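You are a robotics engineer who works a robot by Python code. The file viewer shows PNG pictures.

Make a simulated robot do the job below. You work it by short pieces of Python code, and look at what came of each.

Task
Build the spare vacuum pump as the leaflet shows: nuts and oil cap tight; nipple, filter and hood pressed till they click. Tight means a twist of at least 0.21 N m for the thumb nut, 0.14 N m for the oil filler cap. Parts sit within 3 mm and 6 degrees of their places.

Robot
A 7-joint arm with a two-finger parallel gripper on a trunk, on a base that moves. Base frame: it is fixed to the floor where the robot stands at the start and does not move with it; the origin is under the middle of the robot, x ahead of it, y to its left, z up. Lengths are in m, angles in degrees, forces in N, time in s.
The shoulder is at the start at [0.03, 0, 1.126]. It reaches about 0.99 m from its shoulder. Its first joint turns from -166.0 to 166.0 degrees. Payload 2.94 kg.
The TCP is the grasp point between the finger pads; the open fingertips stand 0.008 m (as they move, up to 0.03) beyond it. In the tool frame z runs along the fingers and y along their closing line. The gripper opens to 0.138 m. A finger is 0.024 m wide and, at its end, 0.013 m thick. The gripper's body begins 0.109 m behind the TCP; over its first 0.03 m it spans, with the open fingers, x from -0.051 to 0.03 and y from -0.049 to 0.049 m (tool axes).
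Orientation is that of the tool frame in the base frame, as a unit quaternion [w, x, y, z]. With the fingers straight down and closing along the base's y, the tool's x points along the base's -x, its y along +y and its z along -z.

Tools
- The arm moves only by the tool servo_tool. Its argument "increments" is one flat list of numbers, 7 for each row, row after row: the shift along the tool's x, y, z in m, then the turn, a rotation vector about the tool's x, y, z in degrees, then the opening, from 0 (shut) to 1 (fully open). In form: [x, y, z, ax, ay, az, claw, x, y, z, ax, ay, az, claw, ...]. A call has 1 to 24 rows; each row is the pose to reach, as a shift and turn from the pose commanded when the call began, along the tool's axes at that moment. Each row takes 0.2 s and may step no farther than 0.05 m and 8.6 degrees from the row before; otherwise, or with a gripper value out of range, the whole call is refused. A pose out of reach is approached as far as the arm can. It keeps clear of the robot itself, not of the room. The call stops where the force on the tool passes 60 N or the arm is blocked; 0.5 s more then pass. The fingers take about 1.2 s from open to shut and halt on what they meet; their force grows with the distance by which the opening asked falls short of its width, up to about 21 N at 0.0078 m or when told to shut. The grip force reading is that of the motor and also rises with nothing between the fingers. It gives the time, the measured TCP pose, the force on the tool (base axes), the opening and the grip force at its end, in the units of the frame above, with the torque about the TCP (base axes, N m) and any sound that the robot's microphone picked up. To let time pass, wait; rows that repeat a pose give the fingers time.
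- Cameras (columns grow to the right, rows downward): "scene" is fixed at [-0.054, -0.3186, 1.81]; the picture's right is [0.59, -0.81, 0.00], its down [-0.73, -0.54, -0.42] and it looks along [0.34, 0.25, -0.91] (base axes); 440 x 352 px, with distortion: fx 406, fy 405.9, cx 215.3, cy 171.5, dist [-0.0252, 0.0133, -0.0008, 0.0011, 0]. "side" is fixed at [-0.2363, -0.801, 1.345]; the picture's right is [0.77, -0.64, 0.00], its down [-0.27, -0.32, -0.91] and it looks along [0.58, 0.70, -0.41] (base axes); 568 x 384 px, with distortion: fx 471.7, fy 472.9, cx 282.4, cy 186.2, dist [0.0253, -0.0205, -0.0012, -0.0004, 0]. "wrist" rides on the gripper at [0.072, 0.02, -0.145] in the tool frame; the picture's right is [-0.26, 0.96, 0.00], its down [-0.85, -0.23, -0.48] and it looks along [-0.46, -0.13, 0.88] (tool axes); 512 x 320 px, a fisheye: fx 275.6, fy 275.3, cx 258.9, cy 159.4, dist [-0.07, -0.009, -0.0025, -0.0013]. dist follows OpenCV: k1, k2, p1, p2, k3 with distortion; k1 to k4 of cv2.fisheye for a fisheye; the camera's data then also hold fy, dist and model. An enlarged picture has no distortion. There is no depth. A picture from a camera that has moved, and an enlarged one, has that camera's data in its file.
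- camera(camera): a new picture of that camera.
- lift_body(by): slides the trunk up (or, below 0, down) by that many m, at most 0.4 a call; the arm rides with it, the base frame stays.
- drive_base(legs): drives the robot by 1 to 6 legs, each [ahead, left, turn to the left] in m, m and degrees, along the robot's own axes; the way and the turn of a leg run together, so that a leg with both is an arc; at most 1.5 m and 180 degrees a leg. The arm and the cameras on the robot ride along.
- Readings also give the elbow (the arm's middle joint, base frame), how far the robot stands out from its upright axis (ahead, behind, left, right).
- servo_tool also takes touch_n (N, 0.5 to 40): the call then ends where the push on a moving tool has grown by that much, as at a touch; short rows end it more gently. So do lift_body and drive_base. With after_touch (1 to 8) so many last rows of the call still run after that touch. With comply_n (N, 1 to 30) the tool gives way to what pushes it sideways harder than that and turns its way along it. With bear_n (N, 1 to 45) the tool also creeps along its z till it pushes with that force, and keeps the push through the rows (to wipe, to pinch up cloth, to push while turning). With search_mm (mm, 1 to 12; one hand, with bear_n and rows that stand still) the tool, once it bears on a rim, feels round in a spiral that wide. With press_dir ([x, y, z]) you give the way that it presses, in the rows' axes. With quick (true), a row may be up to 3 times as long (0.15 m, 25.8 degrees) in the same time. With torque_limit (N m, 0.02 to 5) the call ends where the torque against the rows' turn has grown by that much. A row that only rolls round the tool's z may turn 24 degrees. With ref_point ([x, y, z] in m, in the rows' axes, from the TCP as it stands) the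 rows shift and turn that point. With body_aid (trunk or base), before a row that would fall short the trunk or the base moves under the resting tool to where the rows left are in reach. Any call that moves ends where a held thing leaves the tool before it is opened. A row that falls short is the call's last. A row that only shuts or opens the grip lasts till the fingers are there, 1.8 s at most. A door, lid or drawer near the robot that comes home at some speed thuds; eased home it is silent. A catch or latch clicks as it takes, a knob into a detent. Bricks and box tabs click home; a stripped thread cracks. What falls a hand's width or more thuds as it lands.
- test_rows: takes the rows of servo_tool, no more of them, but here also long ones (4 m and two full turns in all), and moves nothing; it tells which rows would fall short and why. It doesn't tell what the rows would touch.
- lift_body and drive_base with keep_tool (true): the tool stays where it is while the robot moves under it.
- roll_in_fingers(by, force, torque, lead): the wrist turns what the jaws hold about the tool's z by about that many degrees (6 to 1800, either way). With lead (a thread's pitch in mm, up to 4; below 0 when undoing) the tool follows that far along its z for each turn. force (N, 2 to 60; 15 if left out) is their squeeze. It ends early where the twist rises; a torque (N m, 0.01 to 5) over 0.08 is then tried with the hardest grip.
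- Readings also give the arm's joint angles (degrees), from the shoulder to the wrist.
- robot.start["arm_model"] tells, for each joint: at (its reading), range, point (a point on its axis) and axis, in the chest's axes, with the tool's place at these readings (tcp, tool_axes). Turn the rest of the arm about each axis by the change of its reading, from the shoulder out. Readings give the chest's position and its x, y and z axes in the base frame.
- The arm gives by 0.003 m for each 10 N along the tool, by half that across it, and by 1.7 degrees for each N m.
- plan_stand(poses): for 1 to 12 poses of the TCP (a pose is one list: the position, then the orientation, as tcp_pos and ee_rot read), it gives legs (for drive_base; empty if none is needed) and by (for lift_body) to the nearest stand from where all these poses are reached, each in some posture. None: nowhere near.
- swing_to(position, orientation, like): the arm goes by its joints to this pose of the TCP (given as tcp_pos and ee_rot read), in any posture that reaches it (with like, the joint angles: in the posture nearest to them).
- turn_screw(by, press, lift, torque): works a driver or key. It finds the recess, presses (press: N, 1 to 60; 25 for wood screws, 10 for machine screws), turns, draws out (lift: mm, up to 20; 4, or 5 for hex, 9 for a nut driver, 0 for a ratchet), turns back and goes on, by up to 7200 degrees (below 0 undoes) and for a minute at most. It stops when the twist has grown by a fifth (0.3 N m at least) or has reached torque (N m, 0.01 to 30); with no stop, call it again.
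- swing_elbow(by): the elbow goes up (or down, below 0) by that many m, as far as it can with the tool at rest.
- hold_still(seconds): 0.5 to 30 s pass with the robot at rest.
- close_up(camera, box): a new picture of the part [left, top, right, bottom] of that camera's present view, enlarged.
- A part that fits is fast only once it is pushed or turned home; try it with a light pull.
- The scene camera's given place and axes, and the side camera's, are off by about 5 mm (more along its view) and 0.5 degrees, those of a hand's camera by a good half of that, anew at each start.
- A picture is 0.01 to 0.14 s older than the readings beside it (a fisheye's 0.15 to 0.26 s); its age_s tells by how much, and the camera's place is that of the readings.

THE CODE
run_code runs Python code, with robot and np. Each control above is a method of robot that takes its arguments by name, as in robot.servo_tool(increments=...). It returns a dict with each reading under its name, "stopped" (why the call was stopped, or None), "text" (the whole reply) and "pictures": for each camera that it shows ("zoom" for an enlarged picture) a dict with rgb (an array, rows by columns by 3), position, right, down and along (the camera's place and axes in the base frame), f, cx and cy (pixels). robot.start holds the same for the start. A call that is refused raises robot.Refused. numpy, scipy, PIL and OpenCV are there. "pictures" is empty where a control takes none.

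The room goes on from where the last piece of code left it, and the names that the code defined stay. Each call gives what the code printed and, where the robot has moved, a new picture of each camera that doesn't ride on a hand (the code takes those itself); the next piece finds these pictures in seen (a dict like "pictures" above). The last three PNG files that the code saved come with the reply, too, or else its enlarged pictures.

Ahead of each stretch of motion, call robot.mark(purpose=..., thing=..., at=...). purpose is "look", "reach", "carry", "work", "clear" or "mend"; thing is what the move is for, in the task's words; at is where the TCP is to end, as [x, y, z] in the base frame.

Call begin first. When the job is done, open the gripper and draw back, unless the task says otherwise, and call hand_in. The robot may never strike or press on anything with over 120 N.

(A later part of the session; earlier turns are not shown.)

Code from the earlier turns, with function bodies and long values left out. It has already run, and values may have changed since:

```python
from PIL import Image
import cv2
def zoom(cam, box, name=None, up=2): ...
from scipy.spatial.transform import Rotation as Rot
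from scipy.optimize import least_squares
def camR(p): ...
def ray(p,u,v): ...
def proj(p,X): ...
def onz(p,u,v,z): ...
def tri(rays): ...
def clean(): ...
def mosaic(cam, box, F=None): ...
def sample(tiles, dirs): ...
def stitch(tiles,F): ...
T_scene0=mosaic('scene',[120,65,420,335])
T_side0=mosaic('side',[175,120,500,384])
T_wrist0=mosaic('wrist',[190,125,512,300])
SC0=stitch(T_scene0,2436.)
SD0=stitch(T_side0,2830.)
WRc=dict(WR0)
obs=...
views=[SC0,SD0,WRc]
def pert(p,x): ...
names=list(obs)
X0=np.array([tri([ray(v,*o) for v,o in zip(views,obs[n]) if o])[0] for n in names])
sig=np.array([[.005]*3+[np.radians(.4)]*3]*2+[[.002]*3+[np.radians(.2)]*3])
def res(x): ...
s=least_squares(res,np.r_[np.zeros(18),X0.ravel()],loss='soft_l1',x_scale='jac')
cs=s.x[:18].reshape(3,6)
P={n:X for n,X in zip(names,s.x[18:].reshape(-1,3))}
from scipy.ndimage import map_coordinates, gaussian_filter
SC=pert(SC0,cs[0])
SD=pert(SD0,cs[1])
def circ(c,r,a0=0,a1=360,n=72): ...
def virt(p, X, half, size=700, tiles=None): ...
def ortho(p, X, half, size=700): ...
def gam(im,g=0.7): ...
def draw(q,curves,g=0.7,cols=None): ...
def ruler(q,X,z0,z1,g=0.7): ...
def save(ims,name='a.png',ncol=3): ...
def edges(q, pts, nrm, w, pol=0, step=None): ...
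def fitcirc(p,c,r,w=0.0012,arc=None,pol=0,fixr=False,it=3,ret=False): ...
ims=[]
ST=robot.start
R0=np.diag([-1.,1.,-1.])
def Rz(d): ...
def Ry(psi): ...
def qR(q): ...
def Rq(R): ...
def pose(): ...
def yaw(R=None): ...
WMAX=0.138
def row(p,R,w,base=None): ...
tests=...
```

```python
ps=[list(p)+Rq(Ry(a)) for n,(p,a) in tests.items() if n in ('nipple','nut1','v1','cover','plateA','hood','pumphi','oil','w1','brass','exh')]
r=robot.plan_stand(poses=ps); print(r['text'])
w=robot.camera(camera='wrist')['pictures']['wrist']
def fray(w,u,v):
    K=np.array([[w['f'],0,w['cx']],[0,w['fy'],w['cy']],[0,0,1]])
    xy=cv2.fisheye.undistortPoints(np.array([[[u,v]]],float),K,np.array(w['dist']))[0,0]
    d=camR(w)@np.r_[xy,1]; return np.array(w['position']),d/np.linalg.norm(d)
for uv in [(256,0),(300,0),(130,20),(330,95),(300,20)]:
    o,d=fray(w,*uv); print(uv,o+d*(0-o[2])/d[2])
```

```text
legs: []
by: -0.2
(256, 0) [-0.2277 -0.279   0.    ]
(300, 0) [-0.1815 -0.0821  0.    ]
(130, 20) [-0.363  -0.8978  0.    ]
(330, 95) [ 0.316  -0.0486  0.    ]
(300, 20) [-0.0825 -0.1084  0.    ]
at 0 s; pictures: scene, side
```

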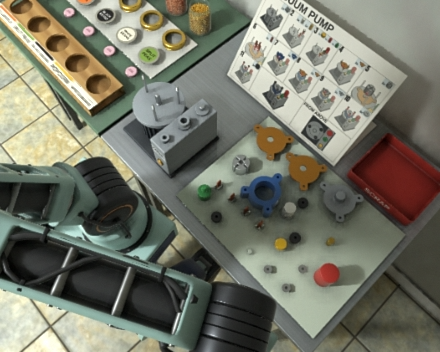

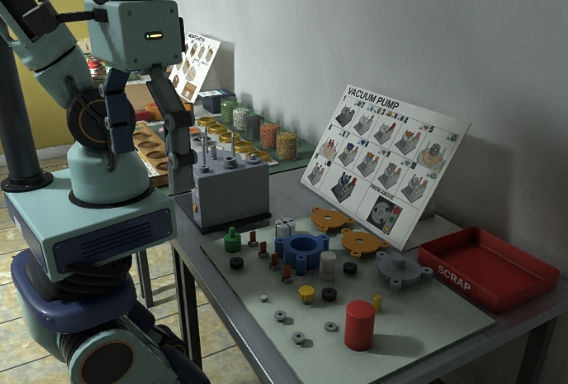

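```python
LOG=[]
WCMD=WMAX
def upd(r,show=True):
    global ST
    ST=r; LOG.append({k:v for k,v in r.items() if k!='pictures'})
    if show:
        p,R=pose(); tilt=np.degrees(R[:2,2])
        extra=[l for l in r['text'].split('\n') if not any(l.startswith(k) for k in ('clock','tcp_pos','ee_rot','wrist_force','moment','gripper_width','grip_force','joint angles','elbow','trunk travel','robot x','stands out','chest '))]
        print('t=%.1f'%r['clock'],p,'yaw %.2f'%yaw(),'tilt',np.round(tilt,2),'w',r['gripper_width'],'gf',r['grip_force'],'F',r['wrist_force'],'M',r['moment'],'j7',r['joint angles'][6],'|',r['stopped'],extra)
    return r
def servo(rows,show=True,**kw):
    global WCMD
    r=robot.servo_tool(increments=[float(x) for rw in rows for x in rw],**kw)
    WCMD=rows[-1][6]*WMAX
    return upd(r,show)
def plan(wps,vmax=0.04,acc=0.012,rad=0.05,wrot=7.5):
    # wps: (pos, psi, w); psi/w None = interpolate / keep
    p0,Ra=pose(); pts=[p0]+[np.array(w[0],float) for w in wps]
    seg=np.array([max(np.linalg.norm(b-a),1e-6) for a,b in zip(pts[:-1],pts[1:])]); S=np.r_[0,np.cumsum(seg)]
    def chan(k,v0):
        xs=[0.];ys=[v0]
        for s_,w in zip(S[1:],wps):
            if w[k] is not None: xs.append(s_); ys.append(w[k])
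        return xs,ys
    u=np.linspace(0,S[-1],800)
    X=np.stack([np.interp(u,S,[p[i] for p in pts]) for i in range(3)],1)
    for i in range(1,len(pts)-1):
        d=min(rad,seg[i-1]*(0.5 if i>1 else 0.6),seg[i]*(0.5 if i<len(pts)-2 else 0.6))
        A=pts[i]+(pts[i-1]-pts[i])/seg[i-1]*d; B=pts[i]+(pts[i+1]-pts[i])/seg[i]*d
        m=np.abs(u-S[i])<=d; t=((u[m]-S[i]+d)/(2*d))[:,None]
        X[m]=(1-t)**2*A+2*t*(1-t)*pts[i]+t**2*B
    psi=np.interp(u,*chan(1,yaw())); W=np.interp(u,*chan(2,WCMD))
    ds=np.maximum(np.linalg.norm(np.diff(X,axis=0),axis=1),np.abs(np.diff(psi))/wrot*vmax)+1e-9
    L=np.r_[0,np.cumsum(ds)]; sm=(L[1:]+L[:-1])/2
    v=np.minimum(vmax,np.sqrt(2*acc*np.minimum(sm,L[-1]-sm)))
    T=np.r_[0,np.cumsum(ds/v)]; n=max(1,int(np.ceil(T[-1])))
    tt=np.linspace(0,T[-1],n+1)[1:]
    return [(np.array([np.interp(t,T,X[:,i]) for i in range(3)]),np.interp(t,T,psi),np.interp(t,T,W)) for t in tt]
def go(wps,hold=0,show=True,kw={},**pk):
    pl=plan(wps,**pk)
    if len(pl)+hold>24:
        pk2=dict(pk); pk2.update(vmax=0.048,acc=0.02,wrot=8.3); pl=plan(wps,**pk2)
    pl+= [pl[-1]]*hold
    while pl:
        part,pl=pl[:24],pl[24:]
        r=servo([row(p,Ry(a),w) for p,a,w in part],show=show,**kw)
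        if r['stopped']: break
    return r
robot.mark(purpose='reach',thing='filter',at=[0.3205,-0.2733,0.93])
upd(robot.drive_base(legs=[[-0.10,0,0]]))
print(ST['robot x, y, heading'],ST['chest position'])
go([([0.27,-0.28,1.06],-62,0.046),([0.3205,-0.2733,0.93],-70,0.046)],rad=0.12)
print(ST['text'])
```

```text
t=2.0 [-0.1298 -0.3195  1.149 ] yaw -0.00 tilt [0. 0.] w 0.1381 gf 0.0 F [-0.7, -0.6, -0.4] M [0.01, -0.05, -0.03] j7 -68.2 | None []
[-0.1027, 0.0012, -0.2] [-0.1011, 0.0, 1.1261]
t=5.8 [ 0.3217 -0.2746  0.9284] yaw -69.80 tilt [-0.25  0.04] w 0.0457 gf 0.1 F [0.3, -0.5, -0.5] M [-0.01, 0.01, -0.01] j7 13.6 | None ["joints allow a turn about the tool's z of: [190.0, -250.0]"]
clock: 5.8
tcp_pos: [0.3217, -0.2746, 0.9284]
ee_rot: [-0.002, 0.572, 0.82, -0.001]
wrist_force: [0.3, -0.5, -0.5]
moment: [-0.01, 0.01, -0.01]
gripper_width: 0.0457
grip_force: 0.1
joint angles: [6.9, 34.7, -36.4, 105.1, 26.4, 49.2, 13.6]
elbow: [0.1524, -0.046, 1.4045]
joints allow a turn about the tool's z of: [190.0, -250.0]
trunk travel left (down, up): [-0.347, 0.107]
robot x, y, heading: [-0.1032, 0.0012, -0.2]
stands out: [0.478, 0.283, 0.283, 0.328]
chest position: [-0.1015, -0.0001, 1.1264]
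chest axes: [[1.0, 0.0, 0.0], [0.0, 1.0, 0.0001], [0.0, -0.0001, 1.0]]
at 6 s; pictures: scene, side
```

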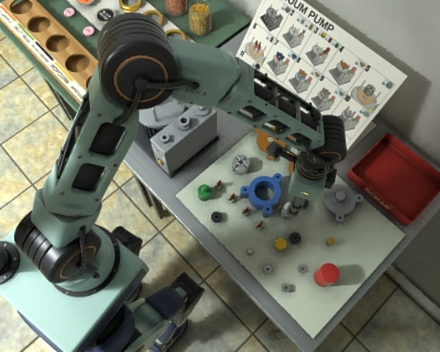

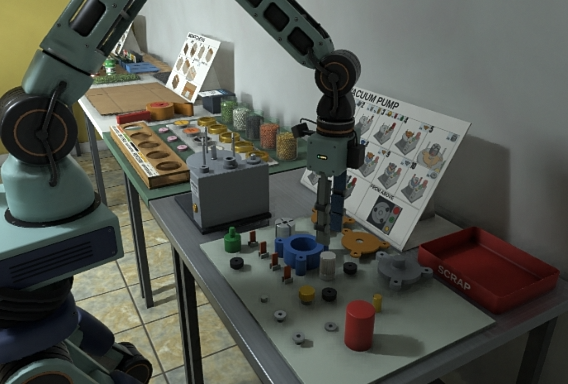

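```python
VIEWS={}
def wtiles(box=[90,20,440,320],step=60,sz=72):
    l,t,r_,b=box; T=[]
    xs=np.linspace(l,r_-sz,max(1,int(np.ceil((r_-l-sz)/step))+1)); ys=np.linspace(t,b-sz,max(1,int(np.ceil((b-t-sz)/step))+1))
    for y in ys:
        for x in xs: T.append(robot.close_up(camera='wrist',box=[int(x),int(y),int(x)+sz,int(y)+sz])['pictures']['zoom'])
    return T
def wview(name,box=[90,20,440,320],**k):
    w=robot.camera(camera='wrist')['pictures']['wrist']
    T=wtiles(box,**k) if box else []
    v={k:np.array(w[k]) for k in ('position','right','down','along')}
    v.update(tiles=T,raw=w,kind='wrist',tcp=pose()[0],R=pose()[1],width=ST['gripper_width'],f=1000.,cx=0.,cy=0.)
    VIEWS[name]=v; clean(); return v
def flat(v,F=900,lim=(-0.75,0.75,-0.6,0.7)):
    x0,x1,y0,y1=lim
    u,w=np.meshgrid(np.arange(int((x1-x0)*F)),np.arange(int((y1-y0)*F)))
    dirs=np.dstack([x0+u/F,y0+w/F,np.ones_like(u,float)])
    q={k:v[k] for k in ('position','right','down','along')}
    q.update(f=F,cx=-x0*F,cy=-y0*F,rgb=np.clip(sample(v['tiles'],dirs),0,255).astype(np.uint8)); return q
v=wview('filter_h')
q=flat(v,1100); Image.fromarray(draw(q,[P[n][None] for n in P if abs(P[n][2]-.84)<.05])).save('a.png')
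z=robot.close_up(camera='side',box=[285,190,379,254])['pictures']['zoom']
zq=pert(z,cs[1]); p,R=pose()
T=lambda x,y,z_:(p+R@np.array([x,y,z_])*0.001)[None]
zq=virt(zq,p,0.05,900)
Image.fromarray(draw(zq,[np.vstack([T(x,y,zz) for x in np.linspace(-12,12,13) for y in (-23,23)]) for zz in (0,10,20,30)])).save('b.png')
print(v['position'],camR(v).T, R.T@(v['position']-p), (R.T@camR(v)).T)
```

```text
[ 0.3157 -0.2006  1.0743] [[ 0.9961  0.0885 -0.0038]
 [ 0.0796 -0.8763  0.4752]
 [ 0.0387 -0.4736 -0.8799]] [ 0.0718  0.0194 -0.1458] [[-0.261   0.9654 -0.0006]
 [-0.8489 -0.2298 -0.4761]
 [-0.4597 -0.1238  0.8794]]
at 6 s; pictures: a.png, b.png
```

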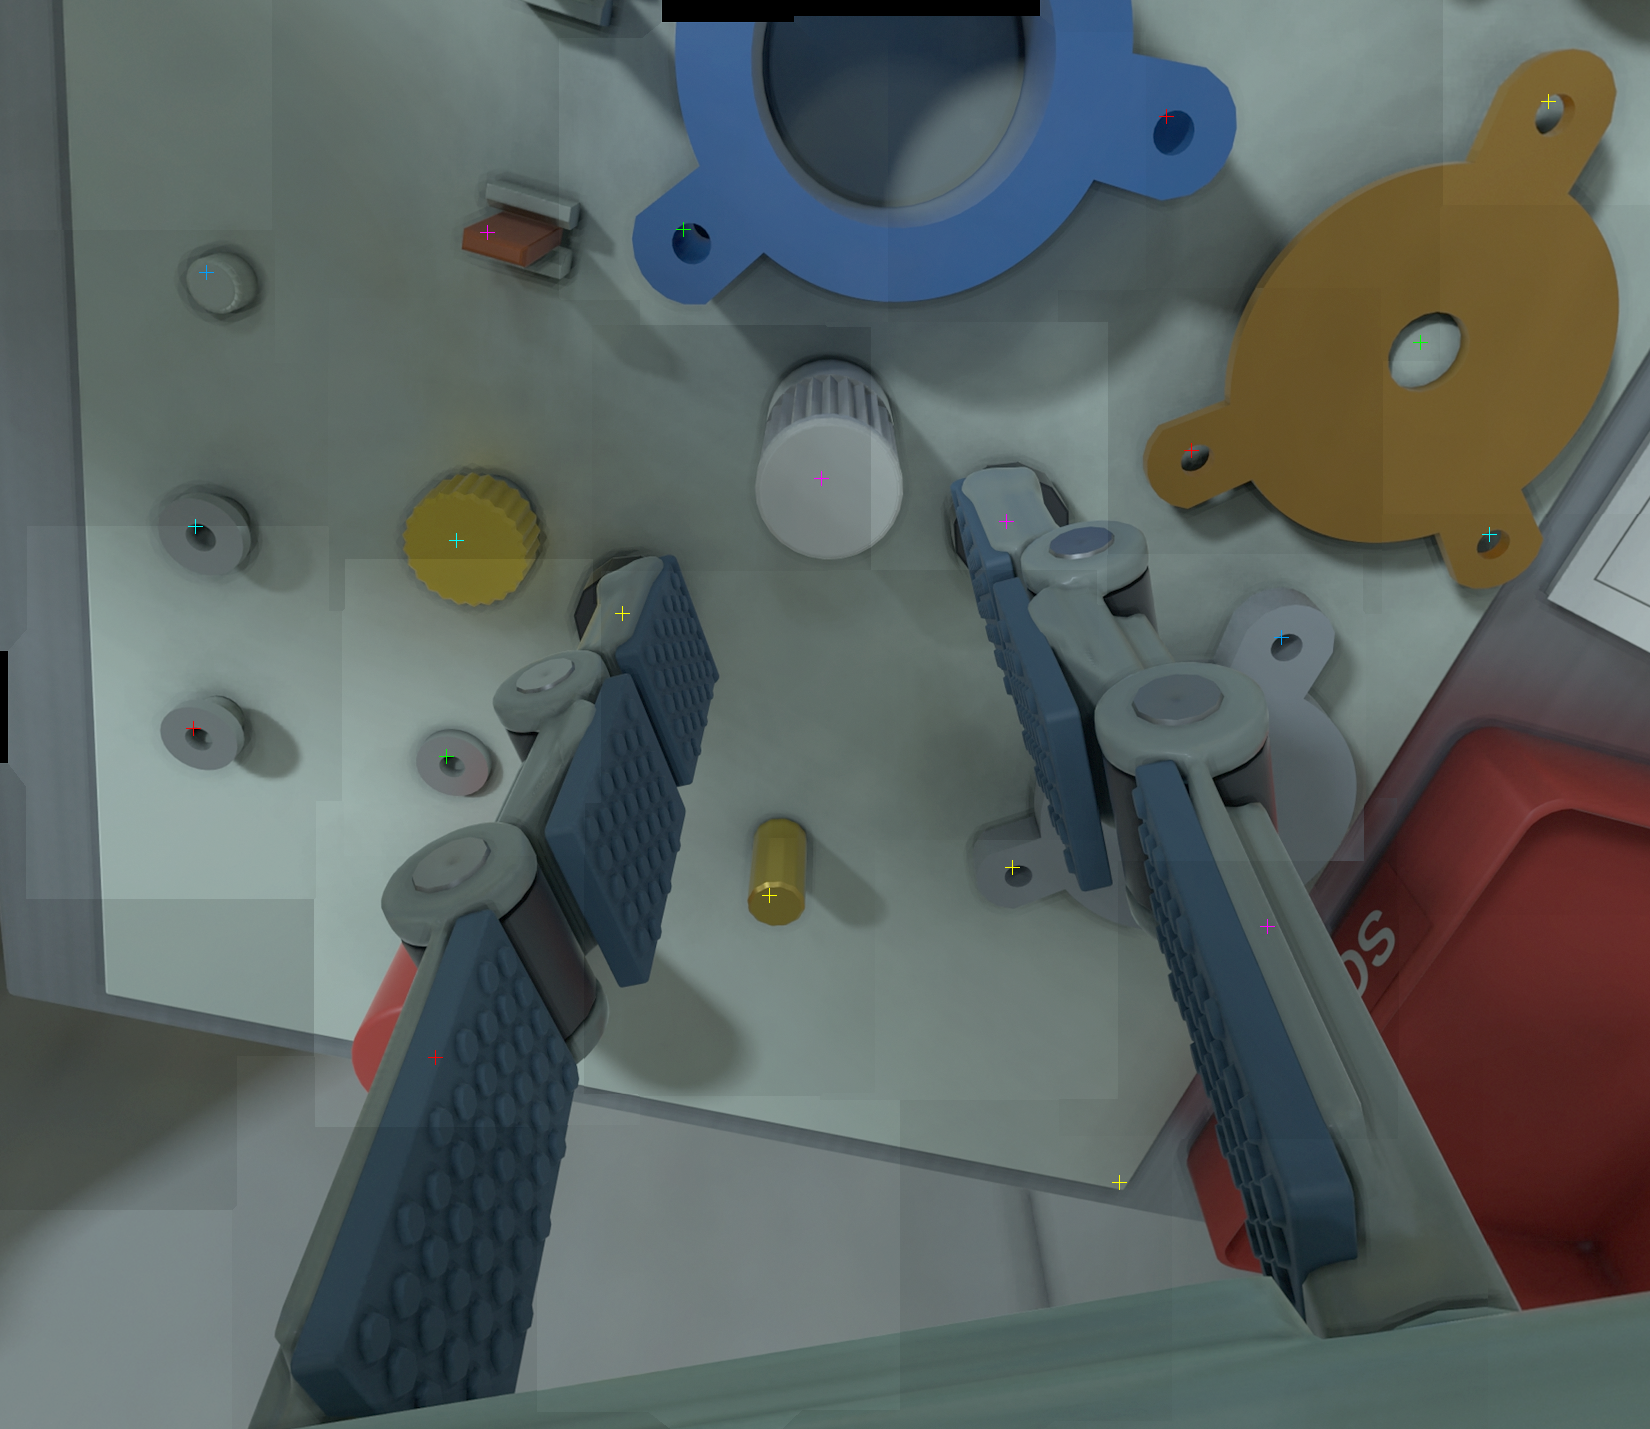

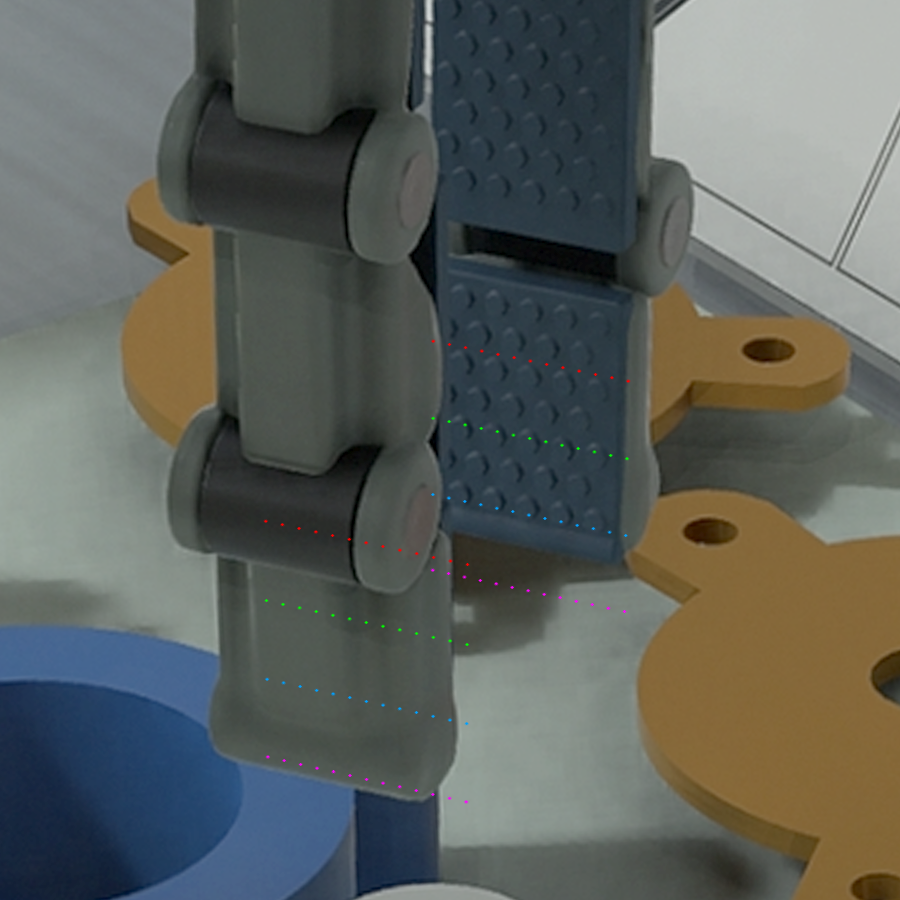

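```python
v0={k:np.array(WRc[k]) for k in ('position','right','down','along')}; v0.update(tiles=[t for t in T_wrist0 if t['f']>500],kind='wrist',f=1000.,cx=0.,cy=0.,tcp=np.array(robot.start['tcp_pos']),R=qR(robot.start['ee_rot']))
VIEWS['start']=v0
for nm,M,T in (('scene',SC0,T_scene0),('side',SD0,T_side0)):
    vv={k:np.array(M[k]) for k in ('position','right','down','along')}; vv.update(tiles=T,kind=nm,f=1000.,cx=0.,cy=0.); VIEWS[nm]=vv
OBS={}   # (view,name)->(xn,yn,sigma_m)
def addpix(view,q,name,uv,sg=0.0005):
    # q must share the view's uncorrected axes
    OBS[(view,name)]=((uv[0]-q['cx'])/q['f'],(uv[1]-q['cy'])/q['f'],sg)
for n in obs:
    for k,(vn,qq) in enumerate((('scene',SC0),('side',SD0),('start',WRc))):
        if obs[n][k]: addpix(vn,qq,n,obs[n][k],0.0007 if vn!='start' else 0.001)
for n,uv in {'rg2':(1174,132),'rg3':(691,243),'pB1':(1554,113),'pBc':(1425,350),'pB3':(1195,458),'pB2':(1493,545),'cv1':(1286,647),'cv3':(1018,875),'w1':(201,537),'w2':(198,738),'w3':(451,765),'filter':(829,487),'brass':(776,904),'cap':(465,546),'m2':(1122,1190)}.items():
    addpix('filter_h',q,n,uv,0.0005)
CAL={'scene':cs[0].copy(),'side':cs[1].copy(),'wrist':np.zeros(6)}; VN={}
LEVEL=[['pA1','pA2','pA3','pAc','pB1','pB2','pB3','pBc'],['cv1','cv2','cv3'],['rg1','rg2','rg3'],['nut1','nut2','nut3'],['w1','w2'],['m1','m2','m3'],['s1','s2','s3']]
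VSIG=np.array([0.0003]*3+[np.radians(0.05)]*3)
def corr(v,cal=None,vn=None,name=None):
    cal=CAL if cal is None else cal
    if v['kind']!='wrist': return pert(v,cal[v['kind']])
    h=cal['wrist']; Rc=camR(v)
    x=np.r_[Rc@h[:3],Rc@h[3:]]
    if vn is None and name in VN: vn=VN[name]
    q=pert(v,x)
    if vn is not None:
        Rn=Rot.from_rotvec(vn[3:]).as_matrix(); q=pert(q,np.r_[vn[:3]+(Rn-np.eye(3))@(q['position']-v['tcp']),vn[3:]])
    return q
def V(name): return corr(VIEWS[name],name=name)
def BA(verbose=True):
    from scipy.sparse import lil_matrix
    cnt={}
    for (vn,n) in OBS: cnt[n]=cnt.get(n,0)+1
    ns=[n for n in cnt if cnt[n]>=2]; ix={n:i for i,n in enumerate(ns)}
    vs=sorted({vn for vn,n in OBS if n in ix}); ws=[vn for vn in vs if VIEWS[vn]['kind']=='wrist']
    per={vn:[(ix[n],o) for (a,n),o in OBS.items() if a==vn and n in ix] for vn in vs}
    per={vn:(np.array([i for i,o in l]),np.array([o for i,o in l])) for vn,l in per.items()}
    nv=18+6*len(ws)
    sg=np.r_[[.005]*3+[np.radians(.4)]*3,[.005]*3+[np.radians(.4)]*3,[.002]*3+[np.radians(.25)]*3,np.tile(VSIG,len(ws))]
    lv=[[ix[n] for n in g if n in ix] for g in LEVEL]
    def unpack(x): return {'scene':x[:6],'side':x[6:12],'wrist':x[12:18]},{vn:x[18+6*i:24+6*i] for i,vn in enumerate(ws)},x[nv:].reshape(-1,3)
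    def f(x,det=False):
        cal,vn_,X=unpack(x); r=[x[:nv]/sg]; D={}
        for vn in vs:
            q=corr(VIEWS[vn],cal,vn_.get(vn)); i,o=per[vn]
            c=(X[i]-q['position'])@camR(q); e=(c[:,:2]/c[:,2:]-o[:,:2])*c[:,2:]
            D[vn]=(i,e,o[:,2]); e=e/o[:,2:]
            e=e/(1+(e**2).sum(1,keepdims=True)/9)**0.25
            r.append(e.ravel())
        for g in lv:
            if len(g)>1: r.append((X[g,2]-X[g,2].mean())/0.0001)
        return D if det else np.concatenate(r)
    x0=np.r_[CAL['scene'],CAL['side'],CAL['wrist'],np.concatenate([VN.get(vn,np.zeros(6)) for vn in ws]),np.concatenate([P[n] for n in ns])]
    s=least_squares(f,x0,x_scale=0.001,max_nfev=25,xtol=1e-7,ftol=1e-6)
    cal,vn_,X=unpack(s.x); CAL.update({k:x.copy() for k,x in cal.items()}); VN.update({k:x.copy() for k,x in vn_.items()})
    for n,x in zip(ns,X): P[n]=x.copy()
    if verbose:
        sd=np.sqrt(np.diag(np.linalg.inv(s.jac.T@s.jac)))
        for j,k in enumerate(('scene','side','wrist')): print(k,np.round(CAL[k][:3]*1000,2),np.round(np.degrees(CAL[k][3:]),3),'sd',np.round(sd[6*j:6*j+3]*1000,2),np.round(np.degrees(sd[6*j+3:6*j+6]),3))
        D=f(s.x,True)
        for vn in vs:
            i,e,sg_=D[vn]; en=np.linalg.norm(e,axis=1)
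            print(' ',vn,len(i),'med %.2f'%(1000*np.median(en)),[(ns[j],round(1000*t,2)) for j,t,s_ in zip(i,en,sg_) if t>3.5*s_], (np.round(VN[vn][:3]*1000,2),np.round(np.degrees(VN[vn][3:]),3)) if vn in ws else '')
RAD={**{n:0.0036 for n in ['pA1','pA2','pA3','pB1','pB2','pB3','cv1','cv2','cv3','rg1','rg2','rg3']},'pAc':.0084,'pBc':.0084,'w1':.00345,'w2':.00345,'w3':.00345,'nut1':.0033,'nut2':.0033,'nut3':.0033,'oil':.00515,'inlet':.0083}
def setobs(vn,n,c,sg):
    q=V(vn); cc=(np.array(c)-q['position'])@camR(q); OBS[(vn,n)]=(cc[0]/cc[2],cc[1]/cc[2],sg)
def auto(vn,ns=None,w=0.0008,show=None,sg=0.0001):
    q=V(vn); ims=[]
    for n in (ns or [n for (a,n) in list(OBS) if a==vn and n in RAD]):
        c,r,e,qq=fitcirc(q,P[n],RAD[n],w=w,ret=True)
        ok=abs(r-RAD[n])<0.0003 and e<0.12
        if ok: setobs(vn,n,c,sg if vn!='start' else 2*sg)
        im=draw(qq,[circ(c,r,n=24)],cols=[(0,255,0) if ok else (255,0,0)]); im=cv2.resize(im,(240,240),interpolation=cv2.INTER_AREA)
        cv2.putText(im,'%s %.2f %.2f'%(n,2000*r,e),(3,14),0,0.5,(255,255,0),1,cv2.LINE_AA); ims.append(im)
    if show: save(ims,show,8)
    return ims
BA()
ims=[]
for vn in ('scene','side','start','filter_h'): ims+=auto(vn)
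save(ims,'a.png',10)
BA()
print({n:P[n] for n in ('filter','exh','inlet','oil','m1','brass')})
```

```text
scene [-4.11 -0.04 -3.4 ] [-0.532  0.145 -0.033] sd [2.75 3.05 2.78] [0.17  0.157 0.167]
side [ 0.43 -3.85  4.56] [-0.053 -0.3    0.027] sd [2.2  1.73 2.52] [0.108 0.12  0.17 ]
wrist [-1.81  0.9   0.71] [ 0.056 -0.118  0.195] sd [1.22 1.54 1.63] [0.1   0.114 0.157]
  filter_h 15 med 0.16 [] (array([-0.04,  0.03, -0.05]), array([0.009, 0.004, 0.015]))
  scene 41 med 0.23 [] 
  side 41 med 0.23 [] 
  start 35 med 0.55 [] (array([ 0.06, -0.02,  0.05]), array([ 0.004, -0.007, -0.023]))
scene [-2.73  1.63 -2.97] [-0.579  0.226 -0.094] sd [1.52 1.66 2.21] [0.088 0.07  0.155]
side [ 1.53 -3.99  7.61] [-0.066 -0.041 -0.009] sd [1.48 1.33 1.88] [0.04  0.049 0.156]
wrist [-1.8  -0.    0.85] [ 0.038 -0.105  0.178] sd [1.04 1.32 1.58] [0.06  0.087 0.141]
  filter_h 15 med 0.06 [] (array([-0.03,  0.03, -0.02]), array([0.007, 0.014, 0.021]))
  scene 41 med 0.07 [] 
  side 41 med 0.06 [] 
  start 35 med 0.15 [] (array([ 0.04, -0.02, -0.  ]), array([ 0.013, -0.011, -0.028]))
{'filter': array([ 0.3203, -0.2755,  0.862 ]), 'exh': array([0.3755, 0.0326, 0.9632]), 'inlet': array([0.3172, 0.0441, 0.9647]), 'oil': array([0.2564, 0.0556, 0.9567]), 'm1': array([ 0.1915, -0.0164,  0.8132]), 'brass': array([ 0.3166, -0.4014,  0.8423])}
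at 6 s; pictures: none, as the robot has not moved
```

```python
upd(robot.hold_still(seconds=0.5))
w=robot.camera(camera='wrist')['pictures']['wrist']; p,R=pose(); print(w['position'],R.T@(w['position']-p),(R.T@camR(w)).T)
robot.mark(purpose='reach',thing='filter',at=[0.3203,-0.2755,0.864])
go([([0.3203,-0.2755,0.864],-70,0.046)],vmax=0.02,acc=0.008)
w=robot.camera(camera='wrist')['pictures']['wrist']; p,R=pose(); print(w['position'],R.T@(w['position']-p),(R.T@camR(w)).T)
v=wview('filter_g',[150,10,400,260])
Image.fromarray(gam(flat(v,1100,(-.45,.55,-.6,.4))['rgb'])).save('a.png')
print(v['position'])
```

```text
t=6.3 [ 0.3218 -0.2746  0.9285] yaw -70.21 tilt [-0.25  0.04] w 0.0457 gf 0.1 F [-0.6, -0.3, -1.0] M [0.05, 0.02, 0.02] j7 14.0 | None ['mean force: [0.01, -0.05, -0.59]']
[ 0.3161 -0.1997  1.0731] [ 0.0727  0.0194 -0.1445] [[-0.2619  0.965  -0.0013]
 [-0.849  -0.231  -0.4751]
 [-0.4588 -0.1233  0.8799]]
t=7.8 [ 0.3183 -0.2755  0.8654] yaw -69.89 tilt [0.32 0.06] w 0.0457 gf 0.0 F [-0.1, 0.2, 0.4] M [-0.01, 0.02, -0.01] j7 9.3 | None ["joints allow a turn about the tool's z of: [190.0, -260.0]"]
[ 0.3119 -0.2003  1.0095] [ 0.0727  0.0206 -0.1441] [[-0.2591  0.9658  0.0007]
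 [-0.8486 -0.2273 -0.4777]
 [-0.4612 -0.1244  0.8786]]
[ 0.3119 -0.2003  1.0095]
at 8 s; pictures: scene, side, a.png
```

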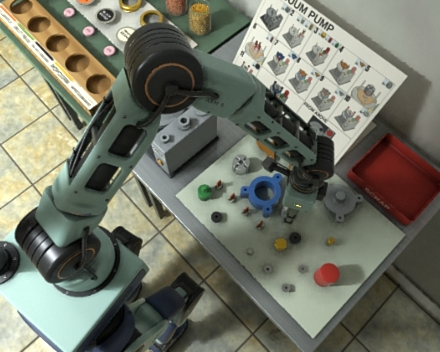

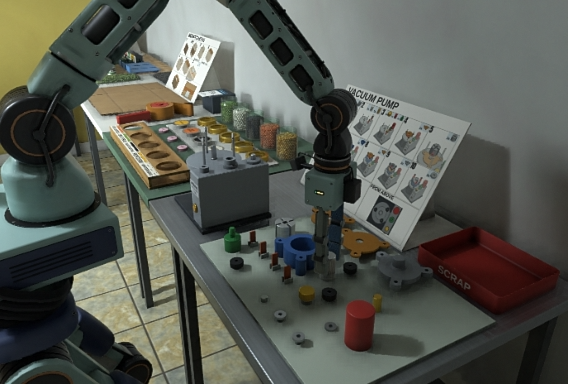

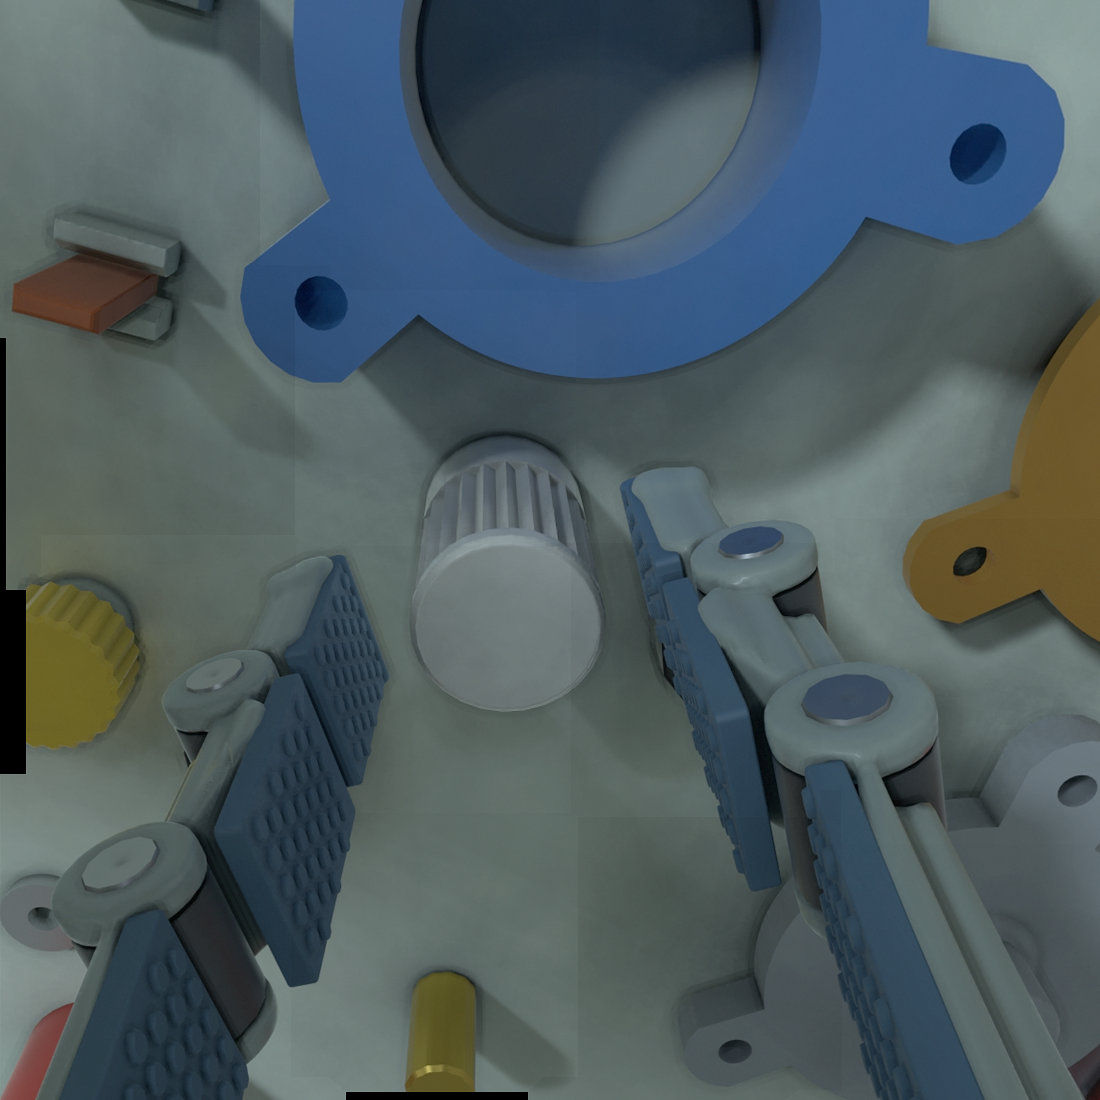

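```python
HP=np.array([0.0723,0.0198,-0.1448])
al=np.array([-0.4598,-0.1261,0.8791]); al/=np.linalg.norm(al); rt=np.cross([0,0,1.],-al); rt/=np.linalg.norm(rt); 
HR=np.c_[rt,np.cross(al,rt),al]; print(HR.T)
def rebase(v):
    if 'given' not in v: v['given']={k:np.array(v[k]) for k in ('position','right','down','along')}
    Rg=camR(v['given']); Rt=v['R']@HR
    print('given-vs-tcp',np.round(1000*(v['given']['position']-v['tcp']-v['R']@HP),2),np.round(np.degrees(Rot.from_matrix(Rg@Rt.T).as_rotvec()),3))
    v['position']=v['tcp']+v['R']@HP; v['right'],v['down'],v['along']=Rt.T
for n in ('start','filter_h','filter_g'): rebase(VIEWS[n])
q=flat(VIEWS['filter_g'],1100,(-.45,.55,-.6,.4))
for n,uv in {'rg2':(978,153),'rg3':(321,302),'pB3':(970,561),'cv1':(1077,790),'cv3':(735,1051),'w3':(41,915),'filter':(507,622)}.items(): addpix('filter_g',q,n,uv,0.0005)
VSIG=np.array([0.001]*3+[np.radians(0.15)]*3)
BA(False); ims=auto('filter_g'); save(ims,'a.png',8); BA()
```

```text
[[-0.2645  0.9644  0.    ]
 [-0.8477 -0.2325 -0.4767]
 [-0.4598 -0.1261  0.879 ]]
given-vs-tcp [ 0.01  0.7  -0.04] [-0.049 -0.099  0.091]
given-vs-tcp [-0.25 -0.6   1.02] [ 0.046 -0.028  0.207]
given-vs-tcp [ 0.67  0.64 -0.74] [-0.067  0.035  0.321]
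scene [-2.61  2.09 -2.45] [-0.547  0.261 -0.131] sd [1.8  1.94 2.6 ] [0.102 0.081 0.161]
side [ 0.61 -3.94  6.98] [-0.054 -0.015 -0.053] sd [1.95 1.81 1.95] [0.042 0.055 0.163]
wrist [-0.4  -0.56  0.56] [ 0.031 -0.04   0.045] sd [1.28 1.54 1.62] [0.099 0.112 0.153]
  filter_g 7 med 0.03 [] (array([0.94, 0.39, 0.63]), array([-0.018, -0.014,  0.064]))
  filter_h 15 med 0.05 [] (array([-0.97, -0.2 , -0.36]), array([0.079, 0.029, 0.039]))
  scene 41 med 0.08 [] 
  side 41 med 0.07 [] 
  start 35 med 0.15 [] (array([ 0.11, -0.12, -0.45]), array([-0.006, -0.061, -0.122]))
at 8 s; pictures: a.png
```

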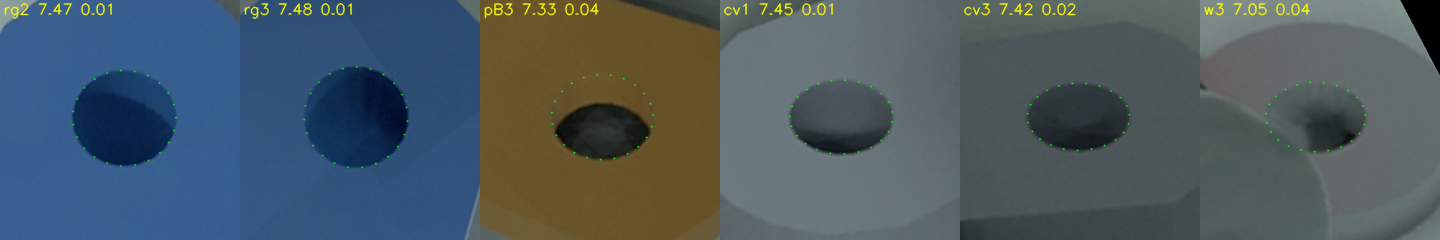

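```python
def tview(v,cal=None):
    # the view expressed in the tool frame
    h=(CAL if cal is None else cal)['wrist']
    q=dict(position=HP,right=HR[:,0],down=HR[:,1],along=HR[:,2],tiles=v['tiles'],f=1000.,cx=0.,cy=0.)
    return pert(q,np.r_[HR@h[:3],HR@h[3:]])
def xform(q,Rm,t=np.zeros(3)):
    o=dict(q); o['position']=Rm@np.array(q['position'])+t
    for k in ('right','down','along'): o[k]=Rm@np.array(q[k])
    return o
PERM=np.array([[0,1,0],[0,0,1],[1,0,0.]])
tv=tview(VIEWS['filter_g']); tf=xform(tv,PERM)
qq=dict(q); qq.update({k:tf[k] for k in ('position','right','down','along')})
ims=[]
for uv in [(215,675),(751,542),(120,863),(847,698)]:
    c=onz(qq,*uv,0.015); c2,r,e,qv=fitcirc(tf,c,0.0038,w=0.001,ret=True); print(c2*1000,r*1000,e); ims.append(draw(qv,[circ(c2,r,n=24)]))
save(ims,'a.png',4)
def tshow(v,X,half,size=900):
    tv=xform(tview(v),np.diag([1,-1,-1.]))
    qv=virt(tv,np.array(X)*[1,-1,-1],half,size); return xform(qv,np.diag([1,-1,-1.]))
qv=tshow(VIEWS['filter_g'],[0,0,0.008],0.042,1400)
wd=0.0457/2
cur=[np.array([[x,s*wd,z] for z in np.linspace(-0.010,0.023,34) for x in (-.012,.012)]+[[x,s*wd,z] for x in np.linspace(-0.012,0.012,25) for z in (-.010,.023)]) for s in (-1,1)]
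Image.fromarray(draw(qv,cur)).save('b.png')
```

```text
[-34.5754 -18.5539  15.    ] 3.7845477699002865 0.027255896246537237
[ 35.917  -18.6254  15.    ] 3.7587528241889587 0.03014607406286541
[-35.4499 -56.8816  15.    ] 3.7848911077799263 0.02624175176587091
[ 36.8141 -57.3649  15.    ] 4.083154437495345 0.06856181604890758
at 8 s; pictures: a.png, b.png
```

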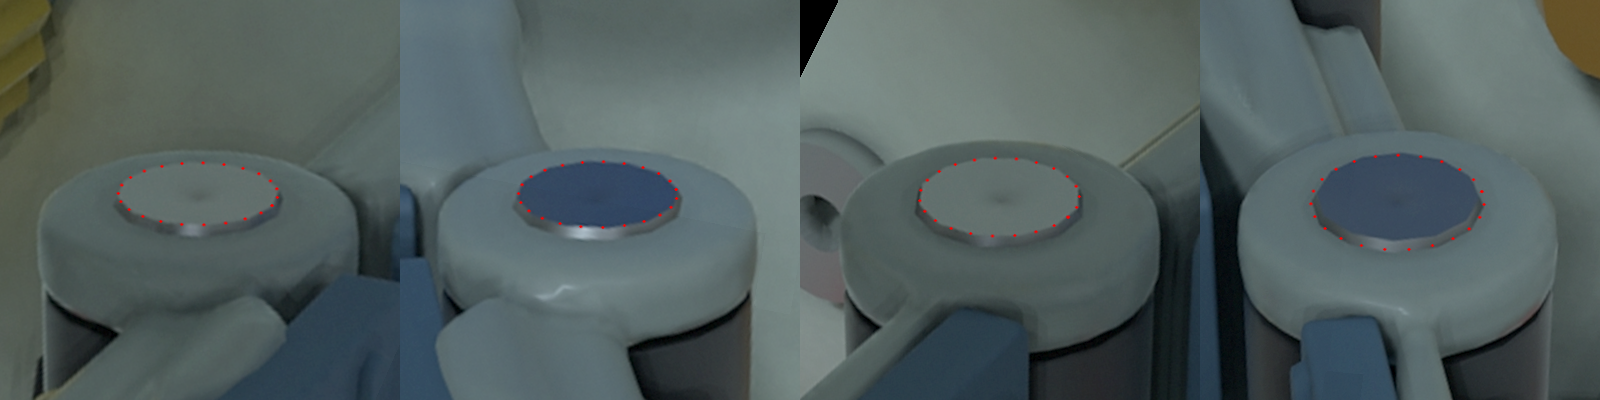

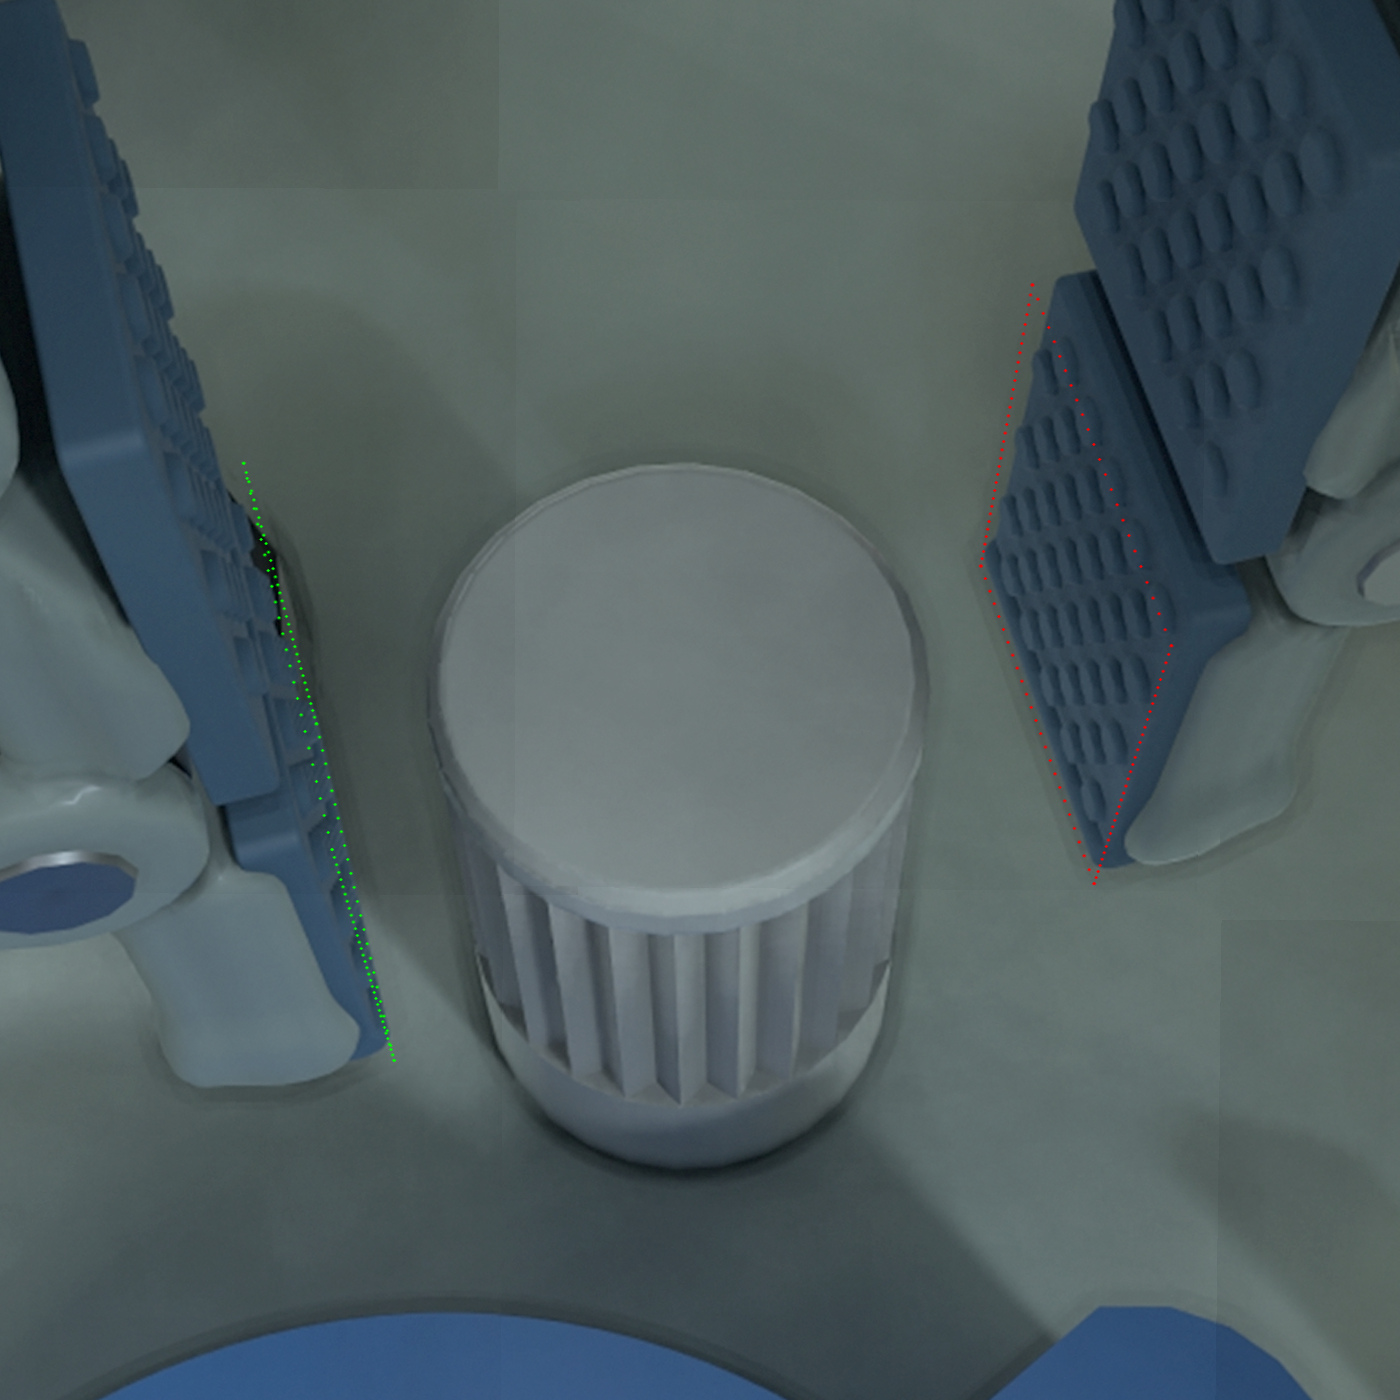

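```python
PINS=[]
def campt(q,c):
    cc=(np.array(c)-q['position'])@camR(q); return cc/cc[2]
tf=xform(tview(VIEWS['filter_g']),PERM)
PINS.append((campt(tf,[-.0345754,-.0185539,.015]),campt(tf,[.035917,-.0186254,.015]),0.0457))
PINS.append((campt(tf,[-.0354499,-.0568816,.015]),campt(tf,[.03685,-.0569,.015]),None))
def pinpos(cal,d,x0=0.015):
    q=tview({'tiles':None},cal); dd=camR(q)@d; return q['position']+dd*(x0-q['position'][0])/dd[0]
def extra(cal):
    r=[]
    for a,b,w_ in PINS:
        A,B=pinpos(cal,a),pinpos(cal,b); r+=[(A[1]+B[1])/2/0.0002,(A[2]-B[2])/0.0003]
    return np.array(r)
import inspect
def BA(verbose=True,only=None):
    cnt={}
    for (vn,n) in OBS: cnt[n]=cnt.get(n,0)+1
    ns=[n for n in cnt if cnt[n]>=2]; ix={n:i for i,n in enumerate(ns)}
    vs=sorted({vn for vn,n in OBS if n in ix}); ws=[vn for vn in vs if VIEWS[vn]['kind']=='wrist']
    per={vn:[(ix[n],o) for (a,n),o in OBS.items() if a==vn and n in ix] for vn in vs}
    per={vn:(np.array([i for i,o in l]),np.array([o for i,o in l])) for vn,l in per.items()}
    nv=18+6*len(ws)
    sg=np.r_[[.005]*3+[np.radians(.4)]*3,[.005]*3+[np.radians(.4)]*3,[.002]*3+[np.radians(.25)]*3,np.tile(VSIG,len(ws))]
    lv=[[ix[n] for n in g if n in ix] for g in LEVEL]; lv=[g for g in lv if len(g)>1]
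    def unpack(x): return {'scene':x[:6],'side':x[6:12],'wrist':x[12:18]},{vn:x[18+6*i:24+6*i] for i,vn in enumerate(ws)},x[nv:].reshape(-1,3)
    def vres(vn,cal,vn_,X,det=False):
        q=corr(VIEWS[vn],cal,vn_.get(vn)); i,o=per[vn]
        c=(X[i]-q['position'])@camR(q); e=(c[:,:2]/c[:,2:]-o[:,:2])*c[:,2:]
        if det: return i,e,o[:,2]
        e=e/o[:,2:]; return (e/(1+(e**2).sum(1,keepdims=True)/9)**0.25).ravel()
    def head(x):
        cal,vn_,X=unpack(x)
        return np.concatenate([x[:nv]/sg,extra(cal)]+[(X[g,2]-X[g,2].mean())/0.0001 for g in lv])
    def f(x):
        u=unpack(x); return np.concatenate([head(x)]+[vres(vn,*u) for vn in vs])
    def jac(x):
        h0=head(x); u=unpack(x); B=[]; eps=1e-7; N=len(x)
        J=np.zeros((len(h0),N)); J[:nv,:nv]=np.diag(1/sg)
        for k in list(range(12,18))+[nv+3*i+2 for g in lv for i in g]:
            y=x.copy(); y[k]+=eps; J[:,k]=(head(y)-h0)/eps
        B.append(J)
        for vn in vs:
            r0=vres(vn,*u); J=np.zeros((len(r0),N)); kd=VIEWS[vn]['kind']
            ks=list({'scene':range(6),'side':range(6,12),'wrist':range(12,18)}[kd])+(list(range(18+6*ws.index(vn),24+6*ws.index(vn))) if kd=='wrist' else [])
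            for k in ks:
                y=x.copy(); y[k]+=eps; J[:,k]=(vres(vn,*unpack(y))-r0)/eps
            i=per[vn][0]
            for a in range(3):
                y=x.copy(); y[nv+a::3]+=eps; d=(vres(vn,*unpack(y))-r0)/eps
                J[np.arange(len(r0)),nv+3*np.repeat(i,2)+a]=d
            B.append(J)
        return np.vstack(B)
    x0=np.r_[CAL['scene'],CAL['side'],CAL['wrist'],np.concatenate([VN.get(vn,np.zeros(6)) for vn in ws]),np.concatenate([P[n] for n in ns])]
    s=least_squares(f,x0,jac=jac,x_scale=0.001,max_nfev=30,xtol=1e-8,ftol=1e-7)
    cal,vn_,X=unpack(s.x); CAL.update({k:x.copy() for k,x in cal.items()}); VN.update({k:x.copy() for k,x in vn_.items()})
    for n,x in zip(ns,X): P[n]=x.copy()
    if verbose:
        sd=np.sqrt(np.diag(np.linalg.inv(s.jac.T@s.jac)))
        for j,k in enumerate(('scene','side','wrist')): print(k,np.round(CAL[k][:3]*1000,2),np.round(np.degrees(CAL[k][3:]),3),'sd',np.round(sd[6*j:6*j+3]*1000,2),np.round(np.degrees(sd[6*j+3:6*j+6]),3))
        for vn in (only or vs):
            i,e,sg_=vres(vn,cal,vn_,X,True); en=np.linalg.norm(e,axis=1)
            print(' ',vn,len(i),'med %.2f'%(1000*np.median(en)),[(ns[j],round(1000*float(t),2)) for j,t,s_ in zip(i,en,sg_) if t>3.5*s_], (np.round(VN[vn][:3]*1000,2),np.round(np.degrees(VN[vn][3:]),3)) if vn in ws else '')
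VSIG=np.array([0.0007]*3+[np.radians(0.1)]*3)
BA()
def true_pose(name):
    v=VIEWS[name]; x=VN.get(name,np.zeros(6)); return v['tcp']+x[:3],Rot.from_rotvec(x[3:]).as_matrix()@v['R']
p,R=true_pose('filter_g'); print(p,P['filter'],1000*R.T@(P['filter']-p))
```

```text
scene [-2.81  1.9  -2.39] [-0.555  0.281 -0.096] sd [1.62 1.64 2.32] [0.095 0.075 0.089]
side [ 0.53 -4.37  7.01] [-0.054 -0.004 -0.014] sd [1.53 1.3  1.9 ] [0.04  0.052 0.089]
wrist [-1.06 -0.67  0.55] [ 0.028 -0.034  0.02 ] sd [0.24 1.38 1.59] [0.078 0.082 0.068]
  filter_g 7 med 0.03 [] (array([1.  , 0.25, 0.62]), array([-0.025, -0.008,  0.07 ]))
  filter_h 15 med 0.06 [] (array([-0.89, -0.3 , -0.39]), array([0.058, 0.035, 0.045]))
  scene 41 med 0.08 [] 
  side 41 med 0.07 [] 
  start 35 med 0.15 [] (array([-0.06,  0.1 , -0.31]), array([ 0.004, -0.039, -0.107]))
[ 0.3193 -0.2752  0.866 ] [ 0.3201 -0.2747  0.8601] [0.2265 0.8902 5.9068]
at 8 s; pictures: none, as the robot has not moved
```

```python
def grip(w): return servo([[0,0,0,0,0,0,float(np.clip(w/WMAX,0,1))]])
print({n:P[n] for n in ('m1','m2','m3','exh','inlet','oil')})
grip(0)
robot.mark(purpose='carry',thing='filter',at=[0.3752,0.0335,1.03])
e=P['exh']
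go([([0.3195,-0.2755,0.99],-66,0),([e[0],e[1]-0.06,1.075],-14,0),([e[0],e[1],1.06],-10.5,0),([e[0],e[1],e[2]+0.055+0.014],-10.5,0)],rad=0.06)
v=wview('exh_h',[120,0,420,260]); rebase(v)
q=flat(v,1100,(-.55,.6,-.62,.4)); Image.fromarray(draw(dict(V('exh_h'),**{k:q[k] for k in ('f','cx','cy','rgb')}),[P[n][None] for n in ('oil','inlet','exh','s1','s2','s3','shaft')])).save('a.png')
def sview(cam,X,half=0.045):
    base=V(cam); c=(np.array(X)-base['position'])@camR(base); raw=robot.start['pictures'][cam]
    u,v=raw['cx']+raw['f']*c[0]/c[2],raw['cy']+raw['f']*c[1]/c[2]; h=half/c[2]*raw['f']
    H,W=raw['rgb'].shape[:2]
    T=mosaic(cam,[max(0,int(u-h)),max(0,int(v-h)),min(W,int(u+h)),min(H,int(v+h))]) if h>30 else mosaic(cam,[int(u-{'side':47,'scene':36}[cam]),int(v-30),int(u+30),int(v+28)])
    o=dict(base); o['tiles']=T; clean(); return o
sd=sview('side',e+[0,0,0.02])
Image.fromarray(gam(virt(sd,e+[0,0,0.02],0.045,900)['rgb'])).save('b.png')
```

```text
{'m1': array([ 0.1911, -0.0149,  0.8112]), 'm2': array([ 0.4507, -0.5487,  0.8111]), 'm3': array([ 0.5389, -0.0783,  0.8111]), 'exh': array([0.3756, 0.034 , 0.9616]), 'inlet': array([0.3172, 0.0455, 0.9631]), 'oil': array([0.2563, 0.0571, 0.9551])}
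t=8.6 [ 0.3184 -0.2754  0.8656] yaw -69.89 tilt [0.32 0.06] w 0.0291 gf 20.9 F [-0.1, 0.3, 0.1] M [0.0, 0.02, -0.04] j7 9.3 | None ['mean force: [0.07, 0.28, 0.09]', "joints allow a turn about the tool's z of: [190.0, -260.0]"]
t=12.4 [0.3749 0.035  1.0289] yaw -10.44 tilt [ 0.11 -0.01] w 0.0291 gf 20.9 F [0.5, 0.4, -0.1] M [-0.02, 0.01, 0.0] j7 8.1 | None ["joints allow a turn about the tool's z of: [210.0, -190.0]"]
given-vs-tcp [0.6  0.5  0.44] [-0.074  0.135  0.152]
at 12 s; pictures: scene, side, a.png, b.png
```

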